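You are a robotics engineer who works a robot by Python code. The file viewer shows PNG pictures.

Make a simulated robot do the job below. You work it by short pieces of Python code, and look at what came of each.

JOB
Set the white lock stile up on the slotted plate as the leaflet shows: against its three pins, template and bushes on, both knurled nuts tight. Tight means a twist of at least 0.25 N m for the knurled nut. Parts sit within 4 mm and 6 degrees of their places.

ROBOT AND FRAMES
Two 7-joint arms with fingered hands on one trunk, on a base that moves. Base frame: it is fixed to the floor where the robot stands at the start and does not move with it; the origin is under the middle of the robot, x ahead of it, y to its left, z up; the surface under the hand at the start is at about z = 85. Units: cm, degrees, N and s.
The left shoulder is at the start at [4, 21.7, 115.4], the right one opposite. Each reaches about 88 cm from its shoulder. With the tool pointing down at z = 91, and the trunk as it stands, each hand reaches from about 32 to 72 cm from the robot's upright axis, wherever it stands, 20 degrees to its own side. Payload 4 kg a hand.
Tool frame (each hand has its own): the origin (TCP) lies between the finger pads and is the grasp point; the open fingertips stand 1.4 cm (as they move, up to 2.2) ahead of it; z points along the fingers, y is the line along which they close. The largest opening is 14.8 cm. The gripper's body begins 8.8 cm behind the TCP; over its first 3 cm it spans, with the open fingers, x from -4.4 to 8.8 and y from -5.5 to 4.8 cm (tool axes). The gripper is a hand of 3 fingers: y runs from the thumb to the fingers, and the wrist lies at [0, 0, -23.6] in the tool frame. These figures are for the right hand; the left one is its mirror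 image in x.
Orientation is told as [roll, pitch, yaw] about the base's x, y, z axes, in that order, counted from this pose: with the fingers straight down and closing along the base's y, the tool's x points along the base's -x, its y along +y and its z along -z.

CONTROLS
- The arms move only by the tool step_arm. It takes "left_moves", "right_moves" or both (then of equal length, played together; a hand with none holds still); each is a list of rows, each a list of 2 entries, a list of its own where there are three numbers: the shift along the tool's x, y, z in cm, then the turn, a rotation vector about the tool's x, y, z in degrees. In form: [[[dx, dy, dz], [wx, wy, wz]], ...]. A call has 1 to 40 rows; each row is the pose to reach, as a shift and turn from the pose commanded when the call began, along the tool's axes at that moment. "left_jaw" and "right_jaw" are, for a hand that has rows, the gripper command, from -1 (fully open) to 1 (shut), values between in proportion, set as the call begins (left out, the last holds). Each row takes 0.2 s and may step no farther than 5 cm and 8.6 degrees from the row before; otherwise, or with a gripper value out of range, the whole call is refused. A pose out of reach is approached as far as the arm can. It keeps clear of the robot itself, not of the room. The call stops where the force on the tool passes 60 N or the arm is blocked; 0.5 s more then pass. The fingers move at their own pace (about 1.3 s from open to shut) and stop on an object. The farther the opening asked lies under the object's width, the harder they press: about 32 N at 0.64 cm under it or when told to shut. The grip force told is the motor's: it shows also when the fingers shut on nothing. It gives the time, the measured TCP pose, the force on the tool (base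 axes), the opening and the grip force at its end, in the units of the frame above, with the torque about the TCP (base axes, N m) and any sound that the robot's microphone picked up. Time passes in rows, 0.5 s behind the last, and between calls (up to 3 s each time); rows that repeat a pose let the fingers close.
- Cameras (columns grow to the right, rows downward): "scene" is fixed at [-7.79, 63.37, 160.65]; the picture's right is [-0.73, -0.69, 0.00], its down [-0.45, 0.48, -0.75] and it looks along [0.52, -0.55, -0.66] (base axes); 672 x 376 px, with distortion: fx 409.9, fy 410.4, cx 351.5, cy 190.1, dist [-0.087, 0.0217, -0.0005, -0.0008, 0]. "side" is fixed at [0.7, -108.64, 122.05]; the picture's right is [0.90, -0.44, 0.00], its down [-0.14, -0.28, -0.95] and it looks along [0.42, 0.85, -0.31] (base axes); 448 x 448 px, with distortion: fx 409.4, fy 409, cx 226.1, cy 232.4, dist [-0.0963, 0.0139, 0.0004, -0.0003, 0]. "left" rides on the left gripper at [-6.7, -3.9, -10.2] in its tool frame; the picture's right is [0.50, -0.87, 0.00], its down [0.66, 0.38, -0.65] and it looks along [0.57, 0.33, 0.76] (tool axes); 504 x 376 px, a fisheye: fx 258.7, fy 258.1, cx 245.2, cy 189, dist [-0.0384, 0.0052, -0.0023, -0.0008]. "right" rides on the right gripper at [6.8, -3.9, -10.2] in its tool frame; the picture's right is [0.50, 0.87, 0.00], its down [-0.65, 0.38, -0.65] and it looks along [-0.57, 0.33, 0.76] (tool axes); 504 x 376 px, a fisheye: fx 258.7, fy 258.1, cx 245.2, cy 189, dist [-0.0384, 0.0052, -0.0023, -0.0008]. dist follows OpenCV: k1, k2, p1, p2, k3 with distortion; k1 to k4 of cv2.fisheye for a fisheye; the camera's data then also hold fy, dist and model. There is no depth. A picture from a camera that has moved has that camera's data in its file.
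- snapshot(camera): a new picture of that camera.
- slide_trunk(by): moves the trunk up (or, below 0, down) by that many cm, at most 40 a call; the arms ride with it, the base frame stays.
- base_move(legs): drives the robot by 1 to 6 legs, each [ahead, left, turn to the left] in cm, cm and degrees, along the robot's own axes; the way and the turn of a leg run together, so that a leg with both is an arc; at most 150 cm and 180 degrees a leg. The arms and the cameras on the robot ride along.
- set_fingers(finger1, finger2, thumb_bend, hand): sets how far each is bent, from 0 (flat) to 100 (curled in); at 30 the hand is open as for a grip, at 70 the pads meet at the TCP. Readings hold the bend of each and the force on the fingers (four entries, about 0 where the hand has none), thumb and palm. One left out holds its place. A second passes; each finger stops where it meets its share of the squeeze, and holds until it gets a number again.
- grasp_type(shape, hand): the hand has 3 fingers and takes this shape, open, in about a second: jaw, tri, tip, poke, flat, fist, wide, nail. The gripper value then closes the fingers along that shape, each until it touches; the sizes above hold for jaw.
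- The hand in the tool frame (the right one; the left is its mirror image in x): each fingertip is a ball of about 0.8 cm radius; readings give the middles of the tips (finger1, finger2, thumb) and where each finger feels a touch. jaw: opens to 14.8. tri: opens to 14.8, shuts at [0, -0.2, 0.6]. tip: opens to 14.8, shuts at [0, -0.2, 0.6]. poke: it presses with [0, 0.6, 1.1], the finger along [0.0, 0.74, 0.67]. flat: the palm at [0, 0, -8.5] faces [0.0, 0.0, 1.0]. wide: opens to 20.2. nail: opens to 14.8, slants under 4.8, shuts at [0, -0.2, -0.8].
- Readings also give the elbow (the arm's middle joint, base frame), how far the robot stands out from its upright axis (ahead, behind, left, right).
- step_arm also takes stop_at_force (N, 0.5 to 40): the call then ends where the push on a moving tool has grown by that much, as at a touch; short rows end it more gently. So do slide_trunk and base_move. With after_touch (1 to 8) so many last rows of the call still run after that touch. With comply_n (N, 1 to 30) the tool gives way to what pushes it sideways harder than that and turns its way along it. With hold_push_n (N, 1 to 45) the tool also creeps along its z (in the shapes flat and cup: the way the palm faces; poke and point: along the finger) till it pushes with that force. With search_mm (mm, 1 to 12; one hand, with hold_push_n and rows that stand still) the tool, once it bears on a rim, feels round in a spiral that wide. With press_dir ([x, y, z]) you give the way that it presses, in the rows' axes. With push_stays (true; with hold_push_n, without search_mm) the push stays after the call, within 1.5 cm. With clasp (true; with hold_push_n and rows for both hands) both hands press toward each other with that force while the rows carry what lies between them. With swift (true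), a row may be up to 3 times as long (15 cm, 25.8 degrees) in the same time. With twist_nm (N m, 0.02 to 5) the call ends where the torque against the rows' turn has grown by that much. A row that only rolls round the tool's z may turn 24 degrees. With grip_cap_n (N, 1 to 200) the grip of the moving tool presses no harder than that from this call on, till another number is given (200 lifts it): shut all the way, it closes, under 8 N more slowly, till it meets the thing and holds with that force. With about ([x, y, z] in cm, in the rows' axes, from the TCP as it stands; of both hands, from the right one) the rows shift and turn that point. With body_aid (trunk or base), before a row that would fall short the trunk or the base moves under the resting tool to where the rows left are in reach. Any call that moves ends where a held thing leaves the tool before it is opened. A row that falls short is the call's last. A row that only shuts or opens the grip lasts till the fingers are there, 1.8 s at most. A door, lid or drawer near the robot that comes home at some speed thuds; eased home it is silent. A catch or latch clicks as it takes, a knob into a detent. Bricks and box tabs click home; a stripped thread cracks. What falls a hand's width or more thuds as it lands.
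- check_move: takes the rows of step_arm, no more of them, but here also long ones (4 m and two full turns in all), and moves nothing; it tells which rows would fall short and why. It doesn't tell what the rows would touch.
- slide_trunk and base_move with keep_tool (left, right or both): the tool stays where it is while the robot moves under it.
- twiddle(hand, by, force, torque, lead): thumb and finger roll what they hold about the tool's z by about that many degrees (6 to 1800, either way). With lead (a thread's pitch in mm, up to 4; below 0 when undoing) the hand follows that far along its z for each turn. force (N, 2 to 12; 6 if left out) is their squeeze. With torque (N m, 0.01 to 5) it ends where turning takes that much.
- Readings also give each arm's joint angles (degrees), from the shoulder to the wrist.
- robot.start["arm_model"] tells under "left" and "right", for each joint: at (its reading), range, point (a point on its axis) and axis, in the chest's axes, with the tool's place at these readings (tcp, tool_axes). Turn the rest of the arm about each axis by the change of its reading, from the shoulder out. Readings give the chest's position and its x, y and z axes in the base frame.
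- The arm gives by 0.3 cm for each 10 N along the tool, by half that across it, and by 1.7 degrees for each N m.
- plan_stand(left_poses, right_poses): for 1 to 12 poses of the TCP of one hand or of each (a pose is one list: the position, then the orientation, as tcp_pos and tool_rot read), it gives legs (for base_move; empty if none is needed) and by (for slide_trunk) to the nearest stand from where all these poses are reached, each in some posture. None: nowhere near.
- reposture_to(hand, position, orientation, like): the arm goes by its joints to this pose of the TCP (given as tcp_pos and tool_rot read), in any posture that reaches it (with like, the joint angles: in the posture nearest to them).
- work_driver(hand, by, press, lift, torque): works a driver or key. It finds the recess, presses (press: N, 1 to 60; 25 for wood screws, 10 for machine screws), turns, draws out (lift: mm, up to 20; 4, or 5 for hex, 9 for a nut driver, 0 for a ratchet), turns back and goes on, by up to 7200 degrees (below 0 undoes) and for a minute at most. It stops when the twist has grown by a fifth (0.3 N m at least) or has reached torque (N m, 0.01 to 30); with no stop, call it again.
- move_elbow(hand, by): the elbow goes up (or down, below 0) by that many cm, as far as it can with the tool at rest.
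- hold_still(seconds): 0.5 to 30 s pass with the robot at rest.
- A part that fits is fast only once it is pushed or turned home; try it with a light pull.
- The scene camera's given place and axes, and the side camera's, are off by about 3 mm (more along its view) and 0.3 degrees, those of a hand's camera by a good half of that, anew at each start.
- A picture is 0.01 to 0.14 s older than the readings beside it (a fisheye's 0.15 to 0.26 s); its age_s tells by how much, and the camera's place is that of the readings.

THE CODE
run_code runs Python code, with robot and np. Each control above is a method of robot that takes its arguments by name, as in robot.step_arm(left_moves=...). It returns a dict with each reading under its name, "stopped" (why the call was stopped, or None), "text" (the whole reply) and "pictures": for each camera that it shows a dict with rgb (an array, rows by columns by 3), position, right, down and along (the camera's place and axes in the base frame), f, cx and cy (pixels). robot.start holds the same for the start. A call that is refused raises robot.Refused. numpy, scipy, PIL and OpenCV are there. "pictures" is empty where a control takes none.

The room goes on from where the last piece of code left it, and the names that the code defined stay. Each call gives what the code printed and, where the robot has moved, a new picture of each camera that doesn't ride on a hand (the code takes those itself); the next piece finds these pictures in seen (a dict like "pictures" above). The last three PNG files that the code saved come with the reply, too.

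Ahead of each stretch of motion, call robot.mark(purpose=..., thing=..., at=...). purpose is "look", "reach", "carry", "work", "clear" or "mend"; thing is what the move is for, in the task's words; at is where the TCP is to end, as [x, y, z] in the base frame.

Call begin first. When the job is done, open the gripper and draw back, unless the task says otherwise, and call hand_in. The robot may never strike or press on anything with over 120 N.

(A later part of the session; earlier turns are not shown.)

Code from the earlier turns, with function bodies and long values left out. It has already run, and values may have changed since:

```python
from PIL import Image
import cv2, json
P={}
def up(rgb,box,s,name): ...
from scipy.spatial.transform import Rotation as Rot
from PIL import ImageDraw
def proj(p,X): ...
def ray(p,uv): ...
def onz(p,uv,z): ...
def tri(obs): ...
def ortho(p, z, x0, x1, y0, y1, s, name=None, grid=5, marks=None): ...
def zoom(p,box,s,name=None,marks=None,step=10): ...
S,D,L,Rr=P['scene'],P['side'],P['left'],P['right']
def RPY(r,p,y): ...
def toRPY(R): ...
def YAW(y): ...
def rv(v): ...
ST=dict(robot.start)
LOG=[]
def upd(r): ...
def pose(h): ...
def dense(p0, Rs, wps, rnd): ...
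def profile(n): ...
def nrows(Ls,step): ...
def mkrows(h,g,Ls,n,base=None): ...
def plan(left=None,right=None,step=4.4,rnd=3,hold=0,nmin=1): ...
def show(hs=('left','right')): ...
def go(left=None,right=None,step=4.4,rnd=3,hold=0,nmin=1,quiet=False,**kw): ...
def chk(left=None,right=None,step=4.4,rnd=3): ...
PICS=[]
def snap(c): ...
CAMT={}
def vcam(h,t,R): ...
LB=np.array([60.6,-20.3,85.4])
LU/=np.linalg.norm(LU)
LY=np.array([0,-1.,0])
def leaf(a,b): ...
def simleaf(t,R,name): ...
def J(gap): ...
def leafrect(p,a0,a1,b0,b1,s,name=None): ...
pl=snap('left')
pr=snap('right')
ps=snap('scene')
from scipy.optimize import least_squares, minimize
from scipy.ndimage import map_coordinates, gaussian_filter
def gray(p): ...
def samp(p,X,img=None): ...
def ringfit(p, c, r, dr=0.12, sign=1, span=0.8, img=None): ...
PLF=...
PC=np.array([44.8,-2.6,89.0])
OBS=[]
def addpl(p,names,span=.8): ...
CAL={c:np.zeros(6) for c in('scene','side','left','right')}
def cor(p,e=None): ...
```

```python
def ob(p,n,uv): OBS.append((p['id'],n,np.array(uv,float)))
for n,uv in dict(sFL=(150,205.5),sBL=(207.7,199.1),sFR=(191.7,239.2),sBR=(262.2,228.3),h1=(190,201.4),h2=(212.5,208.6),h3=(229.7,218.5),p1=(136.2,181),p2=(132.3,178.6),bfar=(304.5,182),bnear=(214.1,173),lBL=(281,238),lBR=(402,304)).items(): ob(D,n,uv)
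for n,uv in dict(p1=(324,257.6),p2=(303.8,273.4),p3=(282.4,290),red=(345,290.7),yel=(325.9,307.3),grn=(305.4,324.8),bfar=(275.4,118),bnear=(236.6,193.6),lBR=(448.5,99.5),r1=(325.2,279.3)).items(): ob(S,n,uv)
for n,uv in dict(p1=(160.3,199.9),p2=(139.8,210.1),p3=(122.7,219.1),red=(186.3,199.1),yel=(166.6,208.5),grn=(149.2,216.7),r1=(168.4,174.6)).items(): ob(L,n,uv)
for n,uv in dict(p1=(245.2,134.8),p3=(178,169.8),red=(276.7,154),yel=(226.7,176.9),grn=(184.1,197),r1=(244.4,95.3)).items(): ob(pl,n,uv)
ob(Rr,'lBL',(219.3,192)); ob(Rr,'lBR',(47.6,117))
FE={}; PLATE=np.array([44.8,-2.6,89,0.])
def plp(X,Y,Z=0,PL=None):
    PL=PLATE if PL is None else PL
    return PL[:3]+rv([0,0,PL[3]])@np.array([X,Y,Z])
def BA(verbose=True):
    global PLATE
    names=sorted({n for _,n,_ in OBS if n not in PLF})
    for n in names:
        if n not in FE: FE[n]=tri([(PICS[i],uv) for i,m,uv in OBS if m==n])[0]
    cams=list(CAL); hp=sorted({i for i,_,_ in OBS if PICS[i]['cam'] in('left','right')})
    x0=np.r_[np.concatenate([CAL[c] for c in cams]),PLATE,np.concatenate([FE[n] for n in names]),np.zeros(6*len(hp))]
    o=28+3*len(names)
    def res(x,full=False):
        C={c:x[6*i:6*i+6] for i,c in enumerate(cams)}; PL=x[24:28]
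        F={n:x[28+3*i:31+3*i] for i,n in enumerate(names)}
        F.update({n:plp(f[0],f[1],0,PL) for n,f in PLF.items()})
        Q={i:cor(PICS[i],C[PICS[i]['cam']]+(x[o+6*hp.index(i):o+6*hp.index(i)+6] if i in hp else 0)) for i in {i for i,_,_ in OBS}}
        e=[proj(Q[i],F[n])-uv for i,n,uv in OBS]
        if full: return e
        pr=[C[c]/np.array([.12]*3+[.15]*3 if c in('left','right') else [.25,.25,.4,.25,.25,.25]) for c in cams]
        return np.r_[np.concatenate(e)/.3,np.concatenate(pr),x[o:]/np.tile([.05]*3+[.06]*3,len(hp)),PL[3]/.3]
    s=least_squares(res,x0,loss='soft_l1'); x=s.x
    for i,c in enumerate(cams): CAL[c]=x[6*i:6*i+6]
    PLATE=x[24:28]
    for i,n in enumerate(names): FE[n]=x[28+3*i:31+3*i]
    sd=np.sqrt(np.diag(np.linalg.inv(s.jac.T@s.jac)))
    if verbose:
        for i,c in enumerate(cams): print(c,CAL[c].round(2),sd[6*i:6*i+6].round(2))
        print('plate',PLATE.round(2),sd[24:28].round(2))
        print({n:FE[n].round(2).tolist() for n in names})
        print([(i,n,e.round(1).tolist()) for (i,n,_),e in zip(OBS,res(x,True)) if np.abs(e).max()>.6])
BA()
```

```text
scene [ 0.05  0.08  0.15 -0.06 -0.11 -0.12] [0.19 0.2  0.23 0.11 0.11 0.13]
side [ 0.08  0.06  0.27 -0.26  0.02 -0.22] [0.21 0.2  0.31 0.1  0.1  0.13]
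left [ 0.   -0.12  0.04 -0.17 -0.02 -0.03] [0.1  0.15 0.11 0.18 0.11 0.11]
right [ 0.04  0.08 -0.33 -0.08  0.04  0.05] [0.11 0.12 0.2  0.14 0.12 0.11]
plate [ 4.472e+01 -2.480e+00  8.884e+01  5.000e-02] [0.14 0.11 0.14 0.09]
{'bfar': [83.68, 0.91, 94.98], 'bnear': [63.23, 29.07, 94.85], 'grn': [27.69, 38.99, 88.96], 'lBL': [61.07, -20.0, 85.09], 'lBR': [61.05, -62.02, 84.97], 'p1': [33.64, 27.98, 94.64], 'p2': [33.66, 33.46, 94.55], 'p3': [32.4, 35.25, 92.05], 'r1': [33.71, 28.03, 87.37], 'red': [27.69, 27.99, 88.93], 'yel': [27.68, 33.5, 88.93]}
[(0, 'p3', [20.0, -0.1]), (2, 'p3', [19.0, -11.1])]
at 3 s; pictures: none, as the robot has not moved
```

```python
OBS=[(i,('p2' if (i==pl['id'] and n=='p3') else n),uv) for i,n,uv in OBS]; FE.pop('p3'); BA()
def circ(h):
    T=np.array(ST[h+'_fingertips']); A=np.c_[2*T[:,:2],np.ones(3)]; s=np.linalg.solve(A,(T[:,:2]**2).sum(1))
    return s[:2].round(2),round(float(np.sqrt(s[2]+s[:2]@s[:2])-.8),2),T[:,2].mean().round(2)
def grip(h,cap=20,jaw=1,**kw):
    r=upd(robot.step_arm(**{h+'_moves':[[[0,0,0],[0,0,0]]],h+'_jaw':jaw},grip_cap_n=cap,**kw)); LOG.append(r['text'])
    if r['stopped']: print('STOPPED',r['stopped'])
    ex(r); show([h]); print('circle',circ(h)); return r
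def ex(r):
    for kk in r:
        if kk not in robot.start and kk not in ('pictures','text','stopped','taken') and 'allow' not in kk: print('  ',kk,r[kk])
robot.mark(purpose='reach',thing='first pin',at=[33.68,28,93.9])
go(left=[([33.68,28.0,93.9],YAW(0))],step=2.5)
grip('left',20)
p=snap('left'); zoom(p,(160,60,320,220),6,'a.png')
```

```text
scene [ 0.04  0.07  0.17 -0.06 -0.11 -0.12] [0.19 0.2  0.24 0.11 0.11 0.13]
side [ 0.08  0.05  0.28 -0.25  0.02 -0.21] [0.21 0.2  0.31 0.1  0.1  0.13]
left [ 0.01 -0.13  0.05 -0.2  -0.05 -0.03] [0.1  0.16 0.11 0.19 0.11 0.11]
right [ 0.05  0.09 -0.33 -0.08  0.04  0.05] [0.11 0.13 0.2  0.14 0.12 0.11]
plate [ 4.473e+01 -2.460e+00  8.885e+01  4.000e-02] [0.15 0.11 0.15 0.09]
{'bfar': [83.68, 0.92, 94.99], 'bnear': [63.24, 29.08, 94.87], 'grn': [27.71, 38.98, 88.96], 'lBL': [61.08, -19.99, 85.1], 'lBR': [61.06, -62.01, 84.97], 'p1': [33.67, 27.96, 94.65], 'p2': [33.65, 33.49, 94.6], 'p3': [33.67, 38.94, 94.57], 'r1': [33.72, 28.02, 87.39], 'red': [27.71, 27.99, 88.94], 'yel': [27.7, 33.49, 88.94]}
[(2, 'r1', [0.4, -0.7])]
   left joints allow a turn about the tool's z of [120.0, -260.0]
left pos [33.82, 28.2, 93.82] rot [-0.1, 0.1, 0.1] F [-0.4, 0.8, 0.4] T [0.0, 0.02, 0.01] gap 4.93 grip 0.1
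   tips [[-2.77, 1.56, 0.7], [2.76, 1.68, 0.57], [0.03, -3.31, 0.64]] ff [0.1, 0.1, 0.1, 0.0, 0.0, 0.0] q [104.6, 64.8, -102.8, 137.0, -118.0, 103.4, -50.9] elb [21.76, 53.58, 119.4]
   left_mean force [-0.09, 0.0, 0.22]
   left_touch [[-0.24, 0.16, 0.57], [0.78, 0.38, 0.55], [0.18, -0.46, 0.51]]
   right_mean force [0.03, -0.05, 0.02]
left pos [33.81, 28.2, 93.79] rot [-0.1, 0.1, 0.1] F [-0.1, 0.6, 1.1] T [0.0, 0.0, -0.01] gap 0.76 grip 20.1
   tips [[-0.69, 0.34, 0.48], [1.28, 0.73, 0.56], [0.03, -1.04, 0.49]] ff [16.7, 18.0, 0.0, 0.0, 16.1, 0.0] q [104.5, 64.8, -102.8, 137.1, -118.0, 103.4, -50.9] elb [21.76, 53.58, 119.4]
circle (array([0.4 , 0.03]), 0.33, np.float64(0.51))
at 7 s; pictures: scene, side, a.png
```

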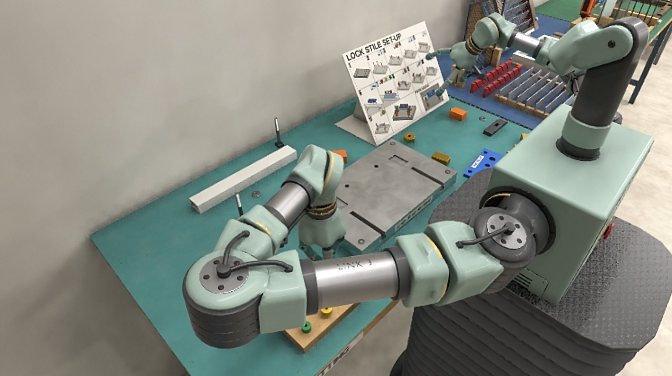

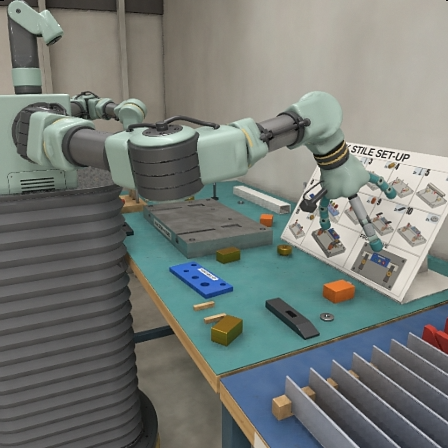

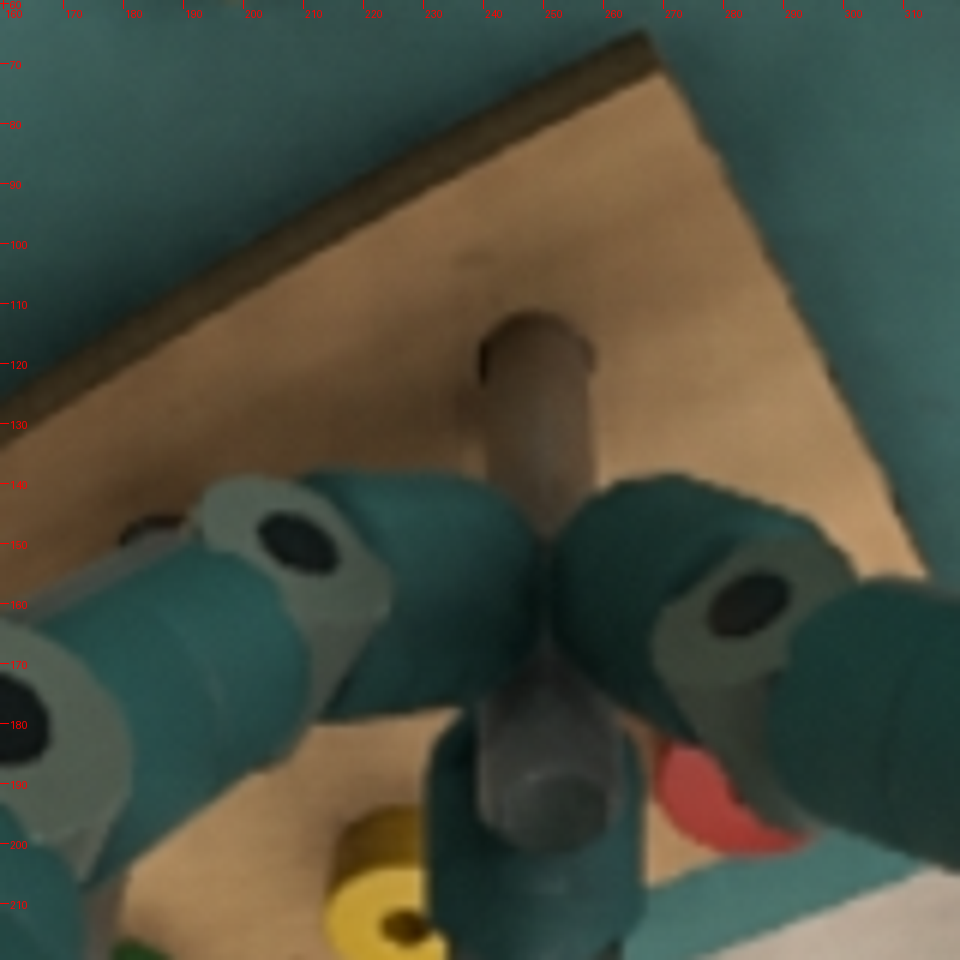

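```python
def ex(r):
    for kk in r:
        if kk not in robot.start and kk not in ('pictures','text','stopped','taken') and 'allow' not in kk: print('  ',kk,r[kk])
def go(left=None,right=None,step=4.4,rnd=3,hold=0,nmin=1,quiet=False,**kw):
    k=plan(left,right,step,rnd,hold,nmin); k.update(kw)
    r=upd(robot.step_arm(**k)); LOG.append(r['text'])
    if r['stopped']: print('STOPPED',r['stopped'])
    extra=[l for l in r['text'].split('\n') if l.split(':')[0] not in r and l.strip()]
    if extra: print('|'.join(extra))
    ex(r)
    if not quiet: show([h for h,w in(('left',left),('right',right)) if w])
    return r
for q in PICS:
    if q['cam']=='left': t,R=q['tcp']; print(q['id'],(R.T@(q['position']-t)).round(2))
H3=plp(6.2,-6)
t,R=pose('left')
robot.mark(purpose='carry',thing='first pin',at=[H3[0]+.25,H3[1],96.8])
go(left=[(t+[0,0,6.5],None),([H3[0]+.25,H3[1]+3,100.3],None),([H3[0]+.25,H3[1],99.0],YAW(0))],rnd=2.5,step=4)
print(circ('left'))
p=snap('left'); pd=snap('side'); ps=snap('scene')
t,R=pose('left')
print((R.T@(p['position']-t)).round(2))
zoom(cor(p),(190,50,300,210),6.5,'a.png',marks=[H3])
zoom(cor(pd),(200,160,260,230),12,'b.png',marks=[H3])
zoom(cor(ps),(340,110,410,180),12,'c.png',marks=[H3])
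```

```text
2 [ -6.91  -3.74 -10.22]
4 [ -6.86  -3.76 -10.26]
8 [ -6.91  -3.97 -10.43]
   left_touch [[-0.2, 0.25, 0.52], [0.9, 0.33, 0.45], [0.27, -0.5, 0.48]]
left pos [50.98, -8.53, 99.06] rot [0.2, -0.3, -0.3] F [-0.1, 0.2, -1.7] T [0.01, 0.0, 0.05] gap 0.73 grip 20.0
   tips [[-0.77, 0.46, 0.52], [1.28, 0.73, 0.56], [0.03, -1.04, 0.49]] ff [16.2, 20.3, 0.1, 0.0, 16.8, 0.0] q [104.2, -2.2, -98.0, 72.1, -107.2, 104.3, -50.2] elb [39.07, 17.23, 123.66]
(array([0.32, 0.08]), 0.36, np.float64(0.52))
[ -7.    -3.85 -10.18]
at 11 s; pictures: scene, side, a.png, b.png, c.png
```

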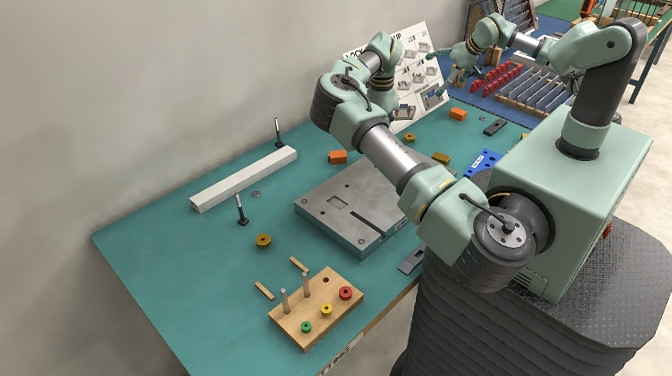

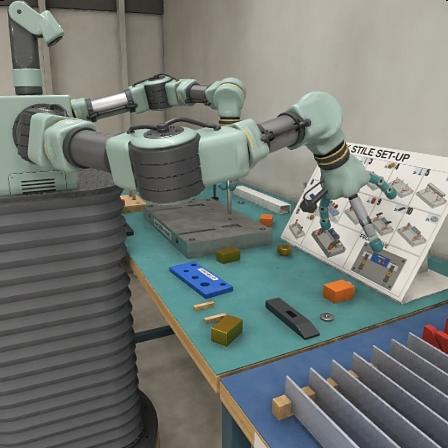

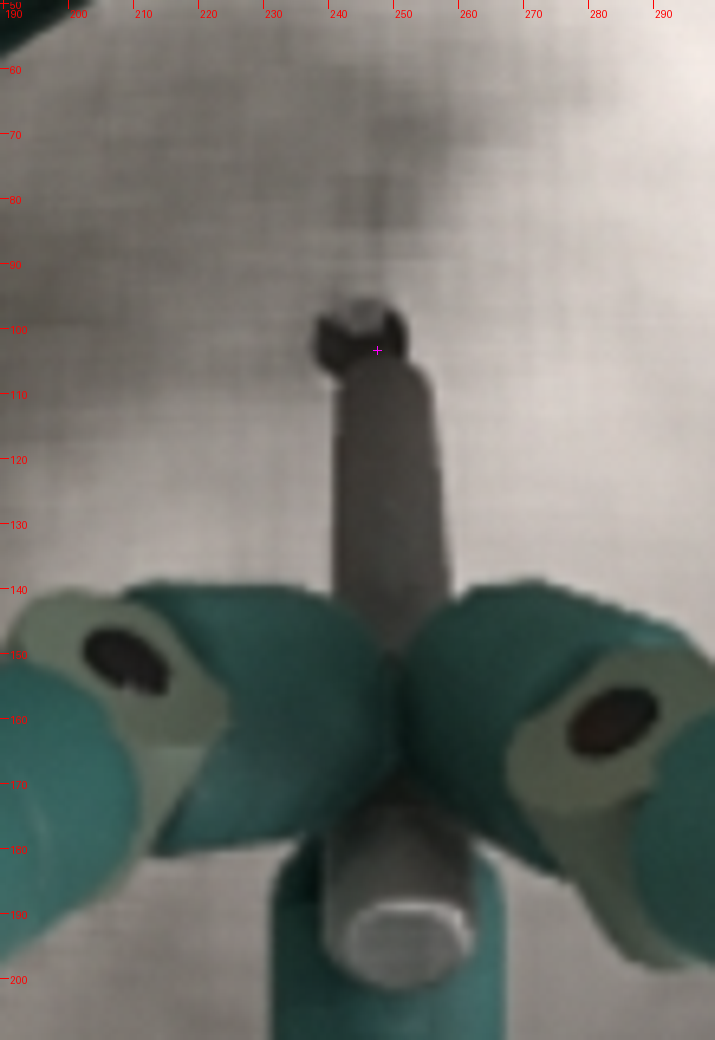

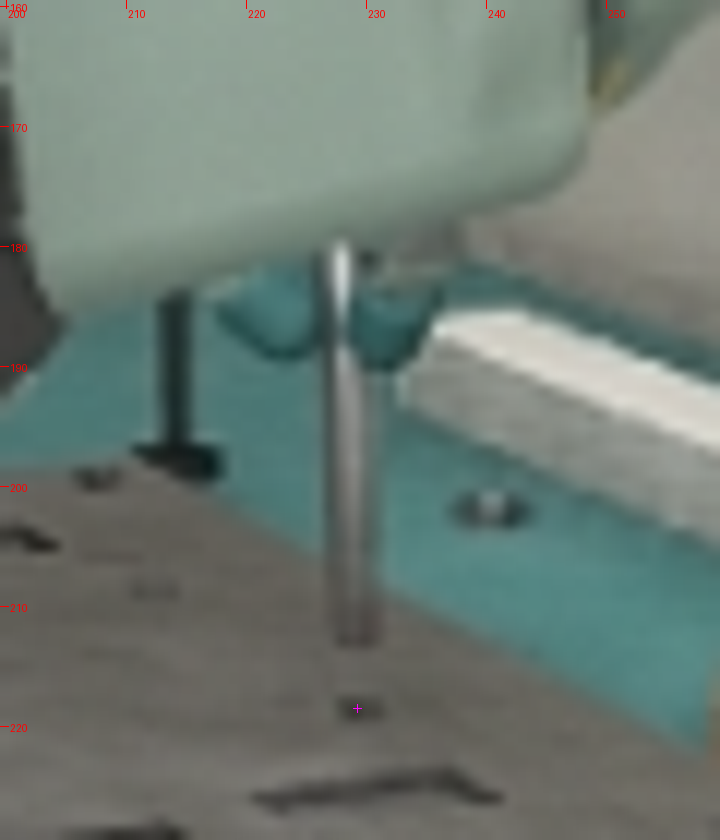

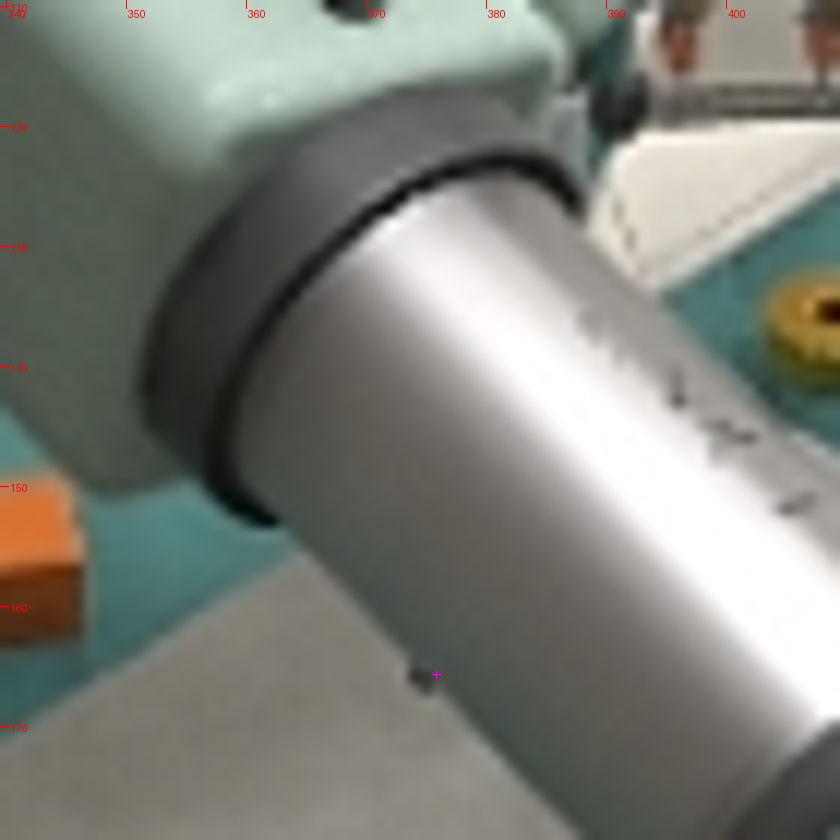

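```python
q=cor(p)
hole=onz(q,(245,101.8),88.85); tip=onz(q,(248.3,110),90.45); top=onz(q,(251,194.5),99.06+.85)
print(hole,tip,top,hole-tip)
print(tri([(q,(248.3,110)),(cor(pd),(229,212.8))]))
ob(p,'h3',(245,101.8))
t,R=pose('left')
d=hole-tip; d[2]=0
go(left=[(t+d+[0,0,-1.0],None)],step=2,quiet=True)
t,R=pose('left')
p=snap('left'); zoom(cor(p),(220,80,280,140),12,'a.png')
go(left=[(t+[0,0,-3.6],None)],step=0.5,stop_at_force=5)
p2=snap('left'); zoom(cor(p2),(190,50,300,210),6.5,'b.png')
```

```text
[51.16126112 -8.35029598 88.85      ] [50.96254548 -8.54434402 90.45      ] [50.65411672 -8.47913708 99.91      ] [ 0.19871563  0.19404804 -1.6       ]
(array([50.97, -8.55, 90.49]), [array([-0. ,  0.2]), array([0.6, 0.3])])
   left_touch [[-0.07, 0.2, 0.57], [0.82, 0.43, 0.47], [0.16, -0.5, 0.47]]
STOPPED stopped in row 9 (left hand): the force on the tool changed by as much as was asked; the commanded pose now lies on the row's line, as far along as the tool got
   left_touch [[-0.19, 0.18, 0.47], [0.83, 0.44, 0.55], [0.22, -0.54, 0.57]]
   stopped in row 9 (left hand) the force on the tool changed by as much as was asked; the commanded pose now lies on the row's line, as far along as the tool got
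left pos [51.14, -8.53, 95.37] rot [0.3, -0.2, -0.4] F [0.0, -0.2, 0.8] T [0.02, 0.0, 0.02] gap 0.8 grip 19.9
   tips [[-0.77, 0.46, 0.52], [1.28, 0.73, 0.56], [-0.01, -0.92, 0.47]] ff [16.7, 21.2, 0.1, 0.1, 17.2, 0.0] q [100.5, -1.9, -99.3, 73.1, -108.9, 101.0, -48.0] elb [40.06, 17.74, 121.57]
at 14 s; pictures: scene, side, a.png, b.png
```

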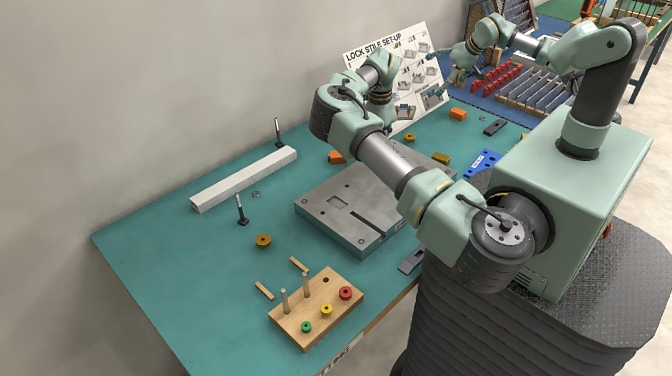

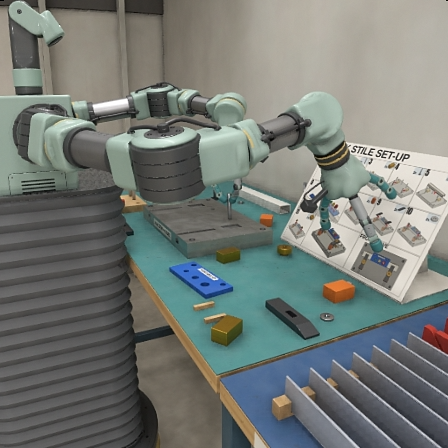

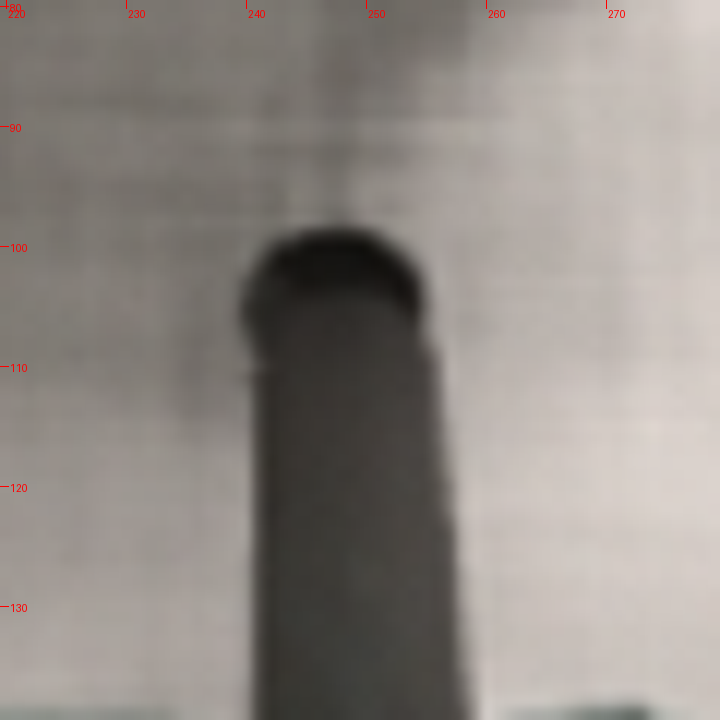

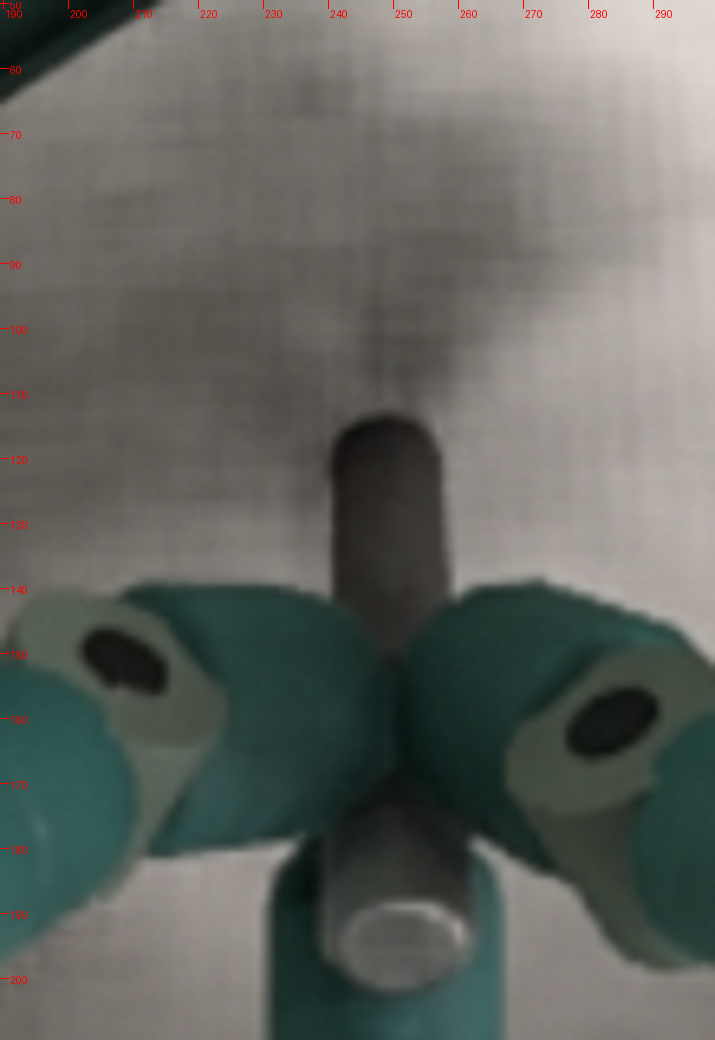

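```python
Z=[[0,0,0],[0,0,0]]
def go(left=None,right=None,step=4.4,rnd=3,hold=0,nmin=1,pre=0,quiet=False,**kw):
    k=plan(left,right,step,rnd,hold,nmin)
    for kk in k: k[kk]=[Z]*pre+k[kk]
    k.update(kw)
    r=upd(robot.step_arm(**k)); LOG.append(r['text'])
    if r['stopped']: print('STOPPED',r['stopped'][:90])
    extra=[l for l in r['text'].split('\n') if l.split(':')[0] not in r and l.strip()]
    if extra: print('|'.join(extra))
    if not quiet: ex(r); show([h for h,w in(('left',left),('right',right)) if w])
    return r
def ex(r):
    for kk in r:
        if kk not in robot.start and kk not in ('pictures','text','stopped','taken') and 'allow' not in kk and 'stopped in' not in kk: print('  ',kk,r[kk])
def push(h,n,rows=3,**kw):
    r=upd(robot.step_arm(**{h+'_moves':[Z]*rows},hold_push_n=n,**kw)); LOG.append(r['text'])
    if r['stopped']: print('STOPPED',r['stopped'])
    extra=[l for l in r['text'].split('\n') if l.split(':')[0] not in r and l.strip()]
    if extra: print('|'.join(extra))
    ex(r); show([h]); return r
robot.mark(purpose='work',thing='first pin',at=[51.1,-8.5,95.2])
push('left',7)
z=ST['left_tcp_pos'][2]
if z>94.9:
    t,R=pose('left')
    robot.mark(purpose='reach',thing='second pin',at=[33.68,33.5,93.9])
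    go(left=[(t+[0,0,5],None),([33.68,33.5,100],YAW(0)),([33.68,33.5,96.8],YAW(0))],pre=2,left_jaw=J(4),rnd=2.5)
    p=snap('left'); pd=snap('side')
    zoom(cor(p),(190,90,300,210),6.5,'a.png',marks=[FE['p2']])
    zoom(cor(pd),(200,170,260,230),12,'b.png',marks=[H3,H3+[0,0,7]])
```

```text
left_mean force [0.58, 0.04, 5.2]
   left_touch [[-0.18, 0.18, 0.59], [0.79, 0.36, 0.53], [0.21, -0.51, 0.53]]
   right_mean force [-0.06, -0.19, -0.05]
left pos [51.21, -8.5, 95.17] rot [0.1, -0.3, -0.4] F [0.4, -0.4, 6.1] T [0.01, 0.03, 0.01] gap 0.83 grip 20.2
   tips [[-0.77, 0.46, 0.52], [1.28, 0.73, 0.56], [-0.01, -0.92, 0.47]] ff [17.3, 22.0, 0.0, 0.0, 18.3, 0.0] q [100.4, -1.9, -99.3, 73.1, -108.9, 100.8, -48.0] elb [39.91, 17.49, 121.48]
left pos [33.37, 33.46, 96.62] rot [0.0, 0.1, 0.1] F [-0.2, 0.6, -0.1] T [-0.03, 0.01, 0.02] gap 4.09 grip 0.2
   tips [[-2.4, 1.45, 0.59], [2.44, 1.38, 0.54], [0.01, -2.68, 0.51]] ff [0.0, 0.0, 0.0, 0.0, 0.1, 0.0] q [115.3, 73.5, -108.1, 133.8, -115.7, 109.0, -65.8] elb [15.92, 55.97, 119.97]
at 21 s; pictures: scene, side, a.png, b.png
```

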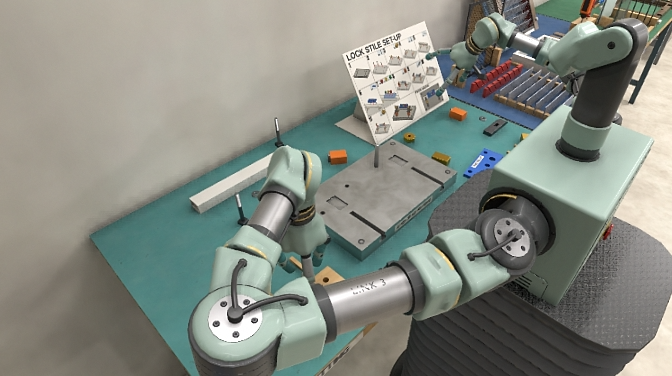

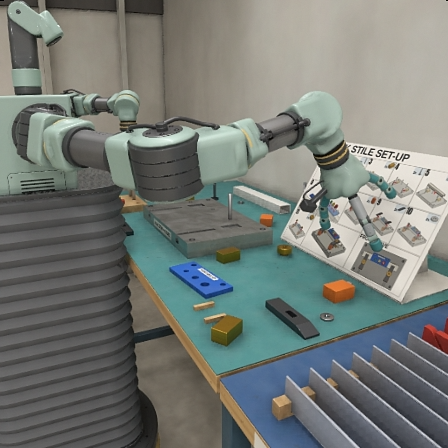

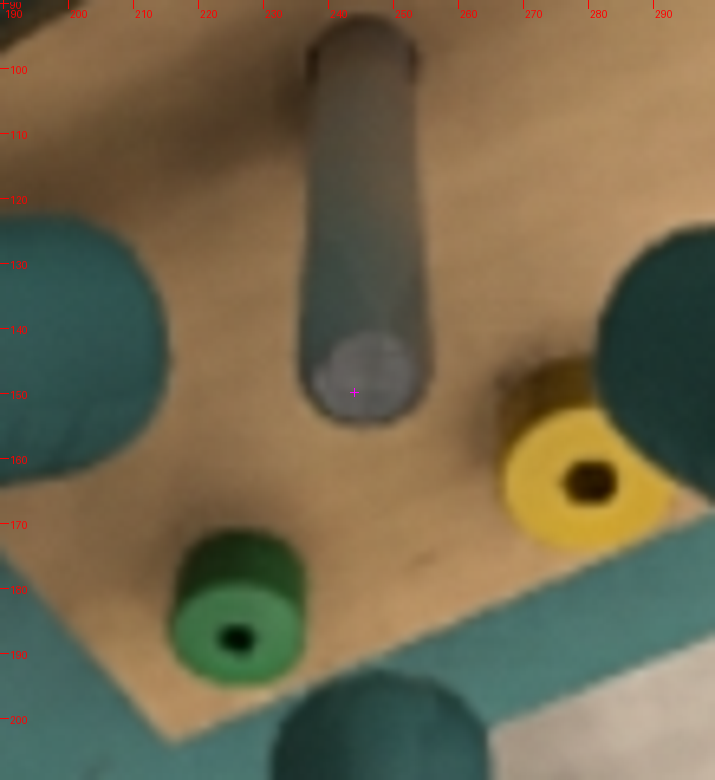

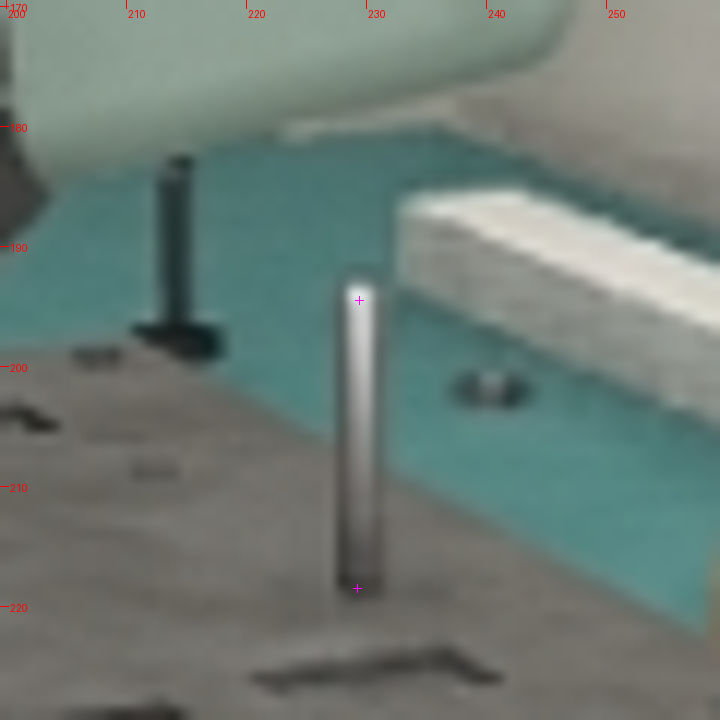

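```python
def camoff(h):
    Q=[q for q in PICS if q['cam']==h]; seen_=set(); O=[];As=[]
    for q in Q:
        t,R=q['tcp']; key=tuple(t)
        if key in seen_: continue
        seen_.add(key); O.append(R.T@(q['position']-t)); As.append(R.T@np.array([q['right'],q['down'],q['along']]).T)
    return np.mean(O,0),Rot.from_matrix(np.array(As)).mean().as_matrix()
def rel(p):
    o,A=camoff(p['cam']); t,R=p['tcp']; q=dict(p); q['position']=t+R@o
    q['right'],q['down'],q['along']=(R@A).T
    return cor(q)
def vcam(h,t,R):
    return rel(dict(P[h],tcp=(np.array(t,float),R)))
ob(p,'p2',(245.8,147.5)); ob(p,'yel',(280.3,163.5)); ob(p,'grn',(226,187.6))
c=onz(rel(p),(245.8,147.5),94.62); print(c,camoff('left')[0])
go(left=[([c[0],c[1],93.85],YAW(0))],step=2)
grip('left',20)
H2=plp(6.2,6)
t,R=pose('left')
robot.mark(purpose='carry',thing='second pin',at=[H2[0],H2[1],95.3])
go(left=[(t+[0,0,6.5],None),([H2[0]+.15,H2[1]+3,100.3],None),([H2[0]+.15,H2[1],98.3],YAW(0))],rnd=2.5,step=4)
p=snap('left'); pd=snap('side')
zoom(rel(p),(220,80,280,210),8,'a.png',marks=[H2])
zoom(cor(pd),(190,170,250,230),12,'b.png',marks=[H2])
```

```text
[33.77973227 33.33245402 94.62      ] [ -6.89552838  -3.83454282 -10.28253207]
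left pos [33.97, 33.52, 93.83] rot [0.0, 0.1, 0.1] F [0.7, -0.3, 0.5] T [0.0, -0.02, 0.0] gap 4.09 grip 0.1
   tips [[-2.4, 1.45, 0.59], [2.44, 1.38, 0.54], [0.01, -2.68, 0.51]] ff [0.0, 0.0, 0.0, 0.1, 0.0, 0.1] q [110.6, 73.3, -109.4, 133.5, -118.3, 104.3, -63.6] elb [16.34, 55.81, 118.76]
   left_mean force [0.11, -0.06, 0.18]
   left_touch [[-0.43, 0.19, 0.58], [0.51, 0.32, 0.46], [0.18, -0.66, 0.49]]
   right_mean force [0.02, -0.13, 0.0]
left pos [33.95, 33.53, 93.79] rot [0.0, 0.1, 0.1] F [-1.0, 0.1, 0.6] T [0.05, 0.01, 0.02] gap 1.02 grip 20.0
   tips [[-0.88, 0.4, 0.5], [0.95, 0.58, 0.49], [0.06, -1.22, 0.52]] ff [17.5, 18.5, 0.1, 0.1, 17.1, 0.0] q [110.6, 73.3, -109.4, 133.5, -118.3, 104.3, -63.6] elb [16.85, 55.66, 118.96]
circle (array([ 0.09, -0.12]), 0.3, np.float64(0.5))
   left_touch [[-0.41, 0.13, 0.49], [0.58, 0.28, 0.45], [0.16, -0.77, 0.46]]
left pos [51.08, 3.22, 98.32] rot [0.2, -0.2, 0.1] F [0.4, 0.3, -0.4] T [-0.01, 0.01, 0.0] gap 1.03 grip 20.2
   tips [[-0.88, 0.4, 0.5], [0.95, 0.58, 0.49], [0.06, -1.22, 0.52]] ff [17.2, 18.6, 0.0, 0.1, 16.8, 0.0] q [104.6, 15.9, -99.2, 89.0, -108.4, 102.8, -50.5] elb [38.88, 28.63, 123.78]
at 28 s; pictures: scene, side, a.png, b.png
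```

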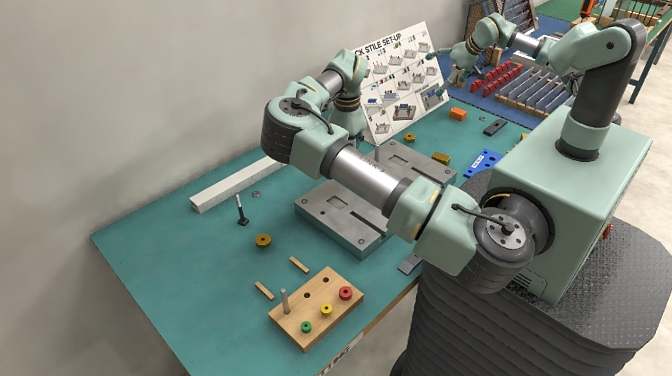

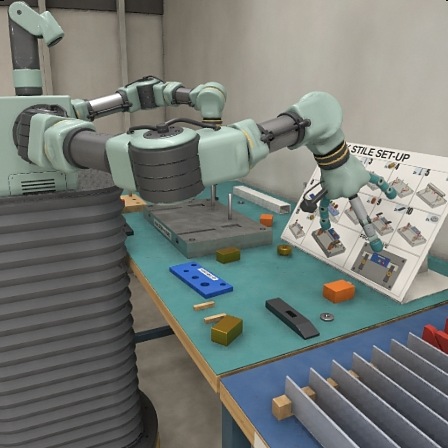

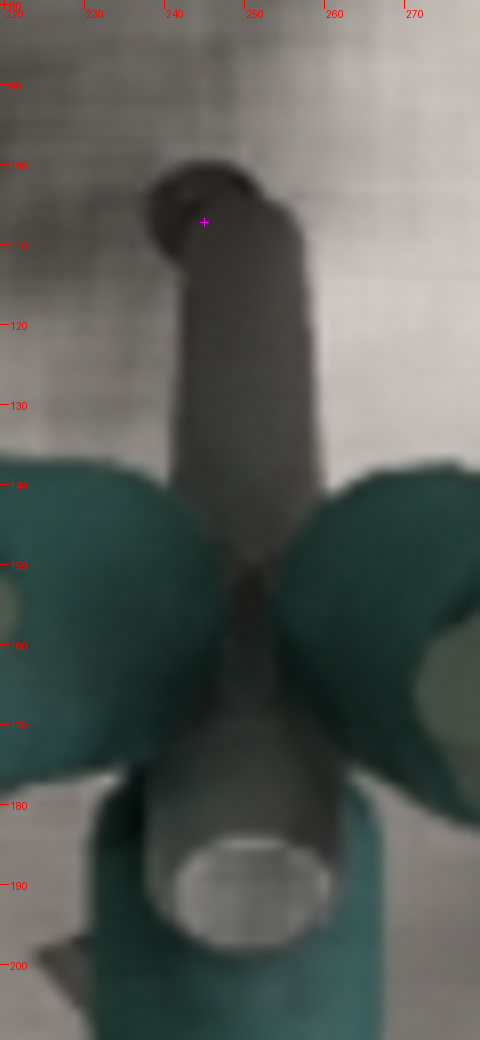

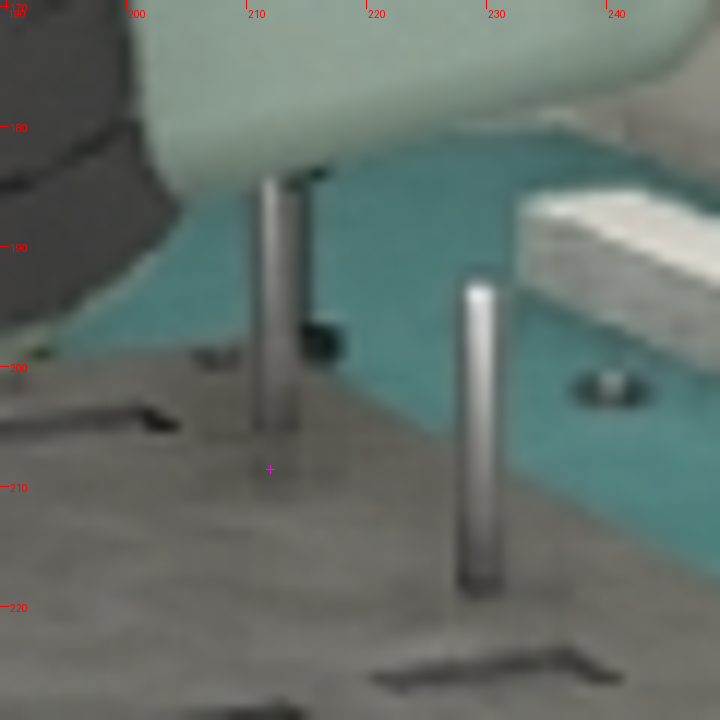

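```python
p2=snap('left'); print(p['position'],p2['position'],p2['age_s'],p['along'],p2['along'])
a=zoom(cor(p),(220,80,280,140),10,marks=[H2]); b=zoom(cor(p2),(220,80,280,140),10,marks=[H2])
def hcat(ims,name):
    W=sum(i.width for i in ims); H=max(i.height for i in ims); o=Image.new('RGB',(W,H)); x=0
    for i in ims: o.paste(i,(x,0)); x+=i.width
    o.save(name)
hcat([a,b],'a.png')
```

```text
[ 57.87  -0.58 108.7 ] [ 57.87  -0.58 108.7 ] 0.195 [-0.5634  0.3289 -0.7579] [-0.5634  0.3289 -0.7579]
at 28 s; pictures: a.png
```

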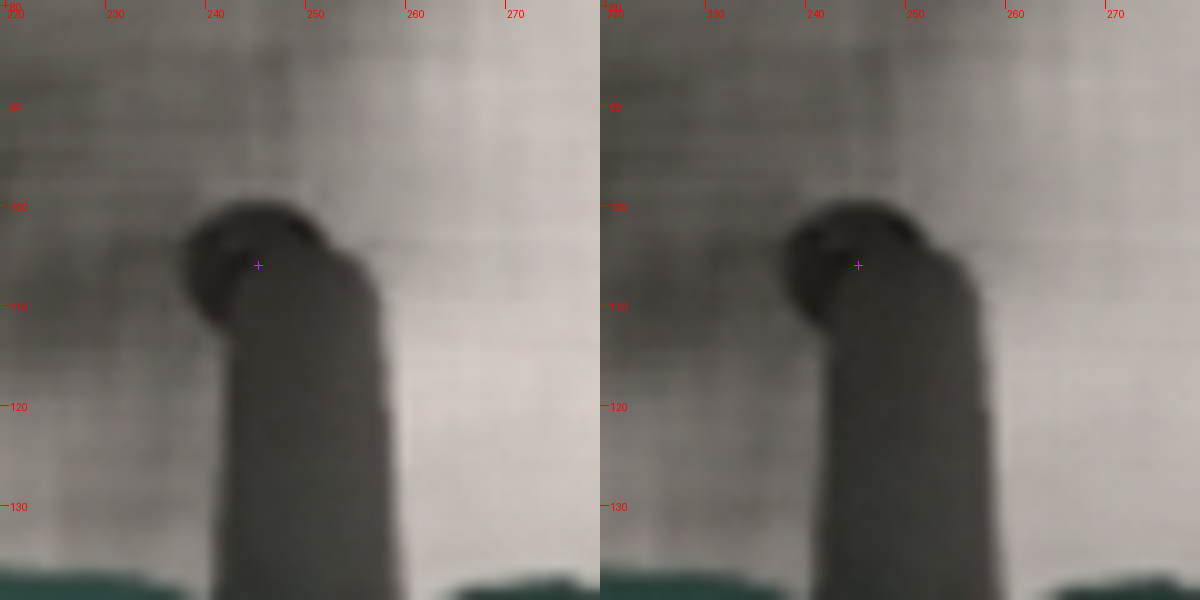

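```python
q=rel(p); t,R=pose('left')
hole=onz(q,(245.3,106.2),88.85); tip=onz(q,(249.8,110),t[2]-8.6)
ob(p,'h2',(245.3,106.2))
print(hole,tip,hole-tip)
d=hole-tip; d[2]=0
go(left=[(t+d+[0,0,-.55],None)],step=2)
p=snap('left'); zoom(cor(p),(220,80,280,140),10,'a.png',marks=[H2])
```

```text
[50.99624574  3.47302826 88.85      ] [50.84623238  3.14820225 89.72      ] [ 0.15001337  0.324826   -0.87      ]
   left_touch [[-0.41, 0.28, 0.49], [0.56, 0.37, 0.48], [0.14, -0.73, 0.59]]
left pos [51.29, 3.76, 97.74] rot [0.2, -0.2, 0.1] F [0.7, 0.1, -0.2] T [-0.03, 0.0, -0.03] gap 1.03 grip 19.9
   tips [[-0.88, 0.4, 0.5], [0.95, 0.58, 0.49], [0.06, -1.22, 0.52]] ff [17.1, 18.5, 0.1, 0.0, 16.7, 0.1] q [104.1, 16.3, -99.5, 89.2, -108.7, 102.3, -50.6] elb [39.02, 29.18, 123.51]
at 29 s; pictures: scene, side, a.png
```

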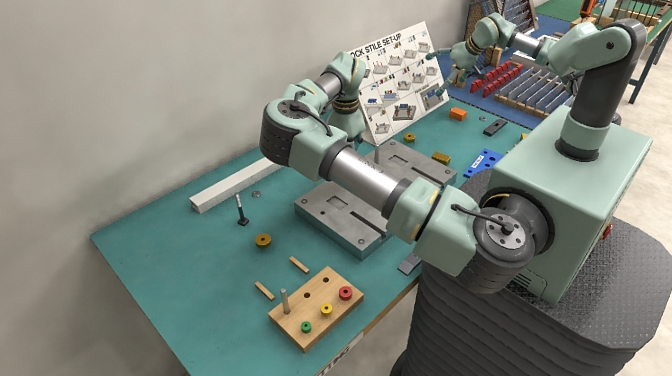

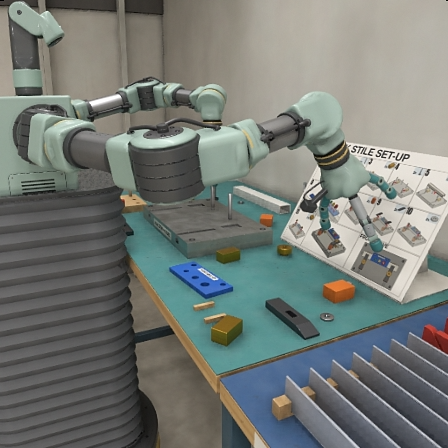

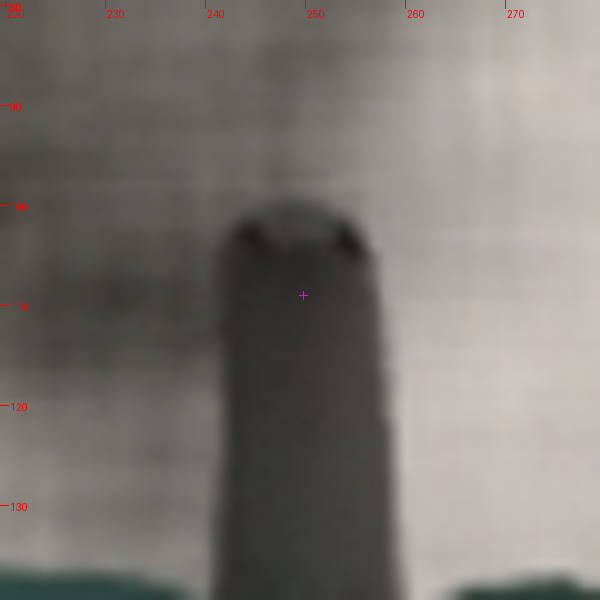

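```python
def meas(h): return np.array(ST[h+'_tcp_pos'],float),RPY(*ST[h+'_tool_rot'])
EST={h:dict(t=meas(h)[0],R=meas(h)[1],P=np.eye(3)*.01,pr=.01) for h in('left','right')}
def pose(h): return EST[h]['t'].copy(),EST[h]['R'].copy()
def kf(h,row=None,loose=None,reset=False):
    E=EST[h]; m,Rm=meas(h)
    F=np.array(ST.get(h+'_ft_force'),float)
    if np.linalg.norm(F)>4:   # commanded = measured - give
        z=Rm[:,2]; fz=F@z; m=m-(.03*fz*z+.015*(F-fz*z))
    if reset: E.update(t=m,R=Rm,P=np.eye(3)*.01,pr=.01); return
    if row is not None:
        d=E['R']@np.array(row[0]); a=np.linalg.norm(row[1])
        E['t']=E['t']+d; E['R']=E['R']@rv(row[1])
        E['P']=E['P']+np.eye(3)*(.02+.003*np.linalg.norm(d)+.002*a)**2; E['pr']+=(.02+.005*np.linalg.norm(d)+.004*a)**2
    if loose is not None:
        for u in np.atleast_2d(loose): u=u/np.linalg.norm(u); E['P']=E['P']+np.outer(u,u)*1e4
    K=E['P']@np.linalg.inv(E['P']+np.eye(3)*.01); inn=m-E['t']
    t=E['t']+K@inn
    dr=Rot.from_matrix(Rm@E['R'].T).as_rotvec()
    if np.linalg.norm(m-t)>.45 or np.degrees(np.linalg.norm(dr))>1.5:
        print(h,'estimate reset',(m-t).round(2),np.degrees(dr).round(1)); return kf(h,reset=True)
    E['t']=t; E['P']=(np.eye(3)-K)@E['P']; k=E['pr']/(E['pr']+.01)
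    E['R']=Rot.from_rotvec(dr*k).as_matrix()@E['R']; E['pr']*=1-k
def call(k,quiet=False):
    r=upd(robot.step_arm(**k)); LOG.append(r['text'])
    if r['stopped']: print('STOPPED',r['stopped'][:110])
    extra=[l for l in r['text'].split('\n') if l.split(':')[0] not in r and l.strip()]
    if extra: print('|'.join(extra))
    hs=[h for h in('left','right') if h+'_moves' in k]
    for h in hs:
        rows=k[h+'_moves']; lo=[]
        if 'search_mm' in k or 'comply_n' in k or 'about' in k or 'body_aid' in k: kf(h,reset=True); continue
        if r['stopped'] and np.linalg.norm(rows[-1][0])>1e-6: lo.append(EST[h]['R']@np.array(rows[-1][0]))
        if 'hold_push_n' in k: lo.append(EST[h]['R']@np.array(k.get('press_dir',[0,0,1.])))
        kf(h,rows[-1],lo or None)
    if not quiet: ex(r); show(hs)
    return r
def show(hs=('left','right')):
    for h in hs:
        print(h,'est',EST[h]['t'].round(2),toRPY(EST[h]['R']).round(1),'pos',ST[h+'_tcp_pos'],'F',ST[h+'_ft_force'],'T',ST[h+'_wrist_torque'],'gap',ST[h+'_finger_gap'],'grip',ST[h+'_grip_force'])
        print('   tips',ST[h+'_fingertips'],'ff',ST[h+'_finger forces'],'q',ST[h+'_joint angles'],'elb',ST[h+'_elbow'])
def go(left=None,right=None,step=4.4,rnd=3,hold=0,nmin=1,pre=0,quiet=False,**kw):
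    k=plan(left,right,step,rnd,hold,nmin)
    for kk in k: k[kk]=[Z]*pre+k[kk]
    k.update(kw); return call(k,quiet)
def push(h,n,rows=3,**kw): return call(dict({h+'_moves':[Z]*rows},hold_push_n=n,**kw))
def grip(h,cap=20,jaw=1,**kw):
    r=call(dict({h+'_moves':[Z],h+'_jaw':jaw},grip_cap_n=cap,**kw)); print('circle',circ(h)); return r
for q in PICS:
    if 'tcp' in q: q['tcpm']=q['tcp']
def snap(c):
    p=robot.snapshot(camera=c)['pictures'][c]
    if c in('left','right'): p['tcp']=pose(c); p['tcpm']=meas(c); p['tips']=np.array(ST[c+'_fingertips'])
    p['cam']=c; p['id']=len(PICS); PICS.append(p); return p
def camoff(h):
    Q=[q for q in PICS if q['cam']==h]; seen_=set(); O=[];As=[]
    for q in Q:
        t,R=q['tcpm']; key=tuple(t)
        if key in seen_: continue
        seen_.add(key); O.append(R.T@(q['position']-t)); As.append(R.T@np.array([q['right'],q['down'],q['along']]).T)
    return np.mean(O,0),Rot.from_matrix(np.array(As)).mean().as_matrix()
EST['left']['t']=np.array([51.22,3.62,97.75])
t,R=pose('left')
go(left=[(t+[.09,-.03,-.1],None),(t+[.09,-.03,-3.0],None)],step=0.5,stop_at_force=6,rnd=0.05)
if ST['left_tcp_pos'][2]<95.6:
    t,R=pose('left')
    robot.mark(purpose='reach',thing='third pin',at=[33.68,39,93.9])
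    go(left=[(t+[0,0,5],None),([33.7,39,100],YAW(0)),([33.7,39,96.5],YAW(0))],pre=2,left_jaw=J(4),rnd=2.5)
    p=snap('left'); pd=snap('side')
    hcat([zoom(rel(p),(210,110,280,180),8,marks=[FE['p3']]),zoom(cor(pd),(200,170,260,230),9,marks=[H2+[0,0,7.3],H3+[0,0,7.3]])],'a.png')
```

```text
left_touch [[-0.46, 0.32, 0.57], [0.64, 0.33, 0.57], [0.04, -0.71, 0.53]]
left est [51.31  3.58 94.89] [ 0.2 -0.3  0.2] pos [51.3, 3.56, 95.16] F [-0.8, -0.7, 4.6] T [-0.01, 0.01, -0.02] gap 1.05 grip 20.4
   tips [[-0.77, 0.46, 0.51], [0.95, 0.58, 0.49], [0.03, -1.07, 0.54]] ff [17.9, 20.1, 0.0, 0.0, 17.5, 0.0] q [101.4, 16.5, -100.2, 90.0, -110.3, 99.9, -48.6] elb [39.35, 29.17, 121.99]
left est [33.83 39.03 96.32] [-0.1  0.2 -0.3] pos [33.88, 39.04, 96.25] F [-0.5, 0.2, 1.0] T [0.02, -0.02, 0.02] gap 3.88 grip 0.1
   tips [[-2.35, 1.37, 0.57], [2.39, 1.32, 0.63], [-0.03, -2.81, 0.58]] ff [0.0, 0.0, 0.0, 0.0, 0.0, 0.1] q [118.5, 80.5, -111.6, 127.7, -119.3, 112.8, -80.8] elb [12.54, 57.45, 118.26]
at 37 s; pictures: scene, side, a.png
```

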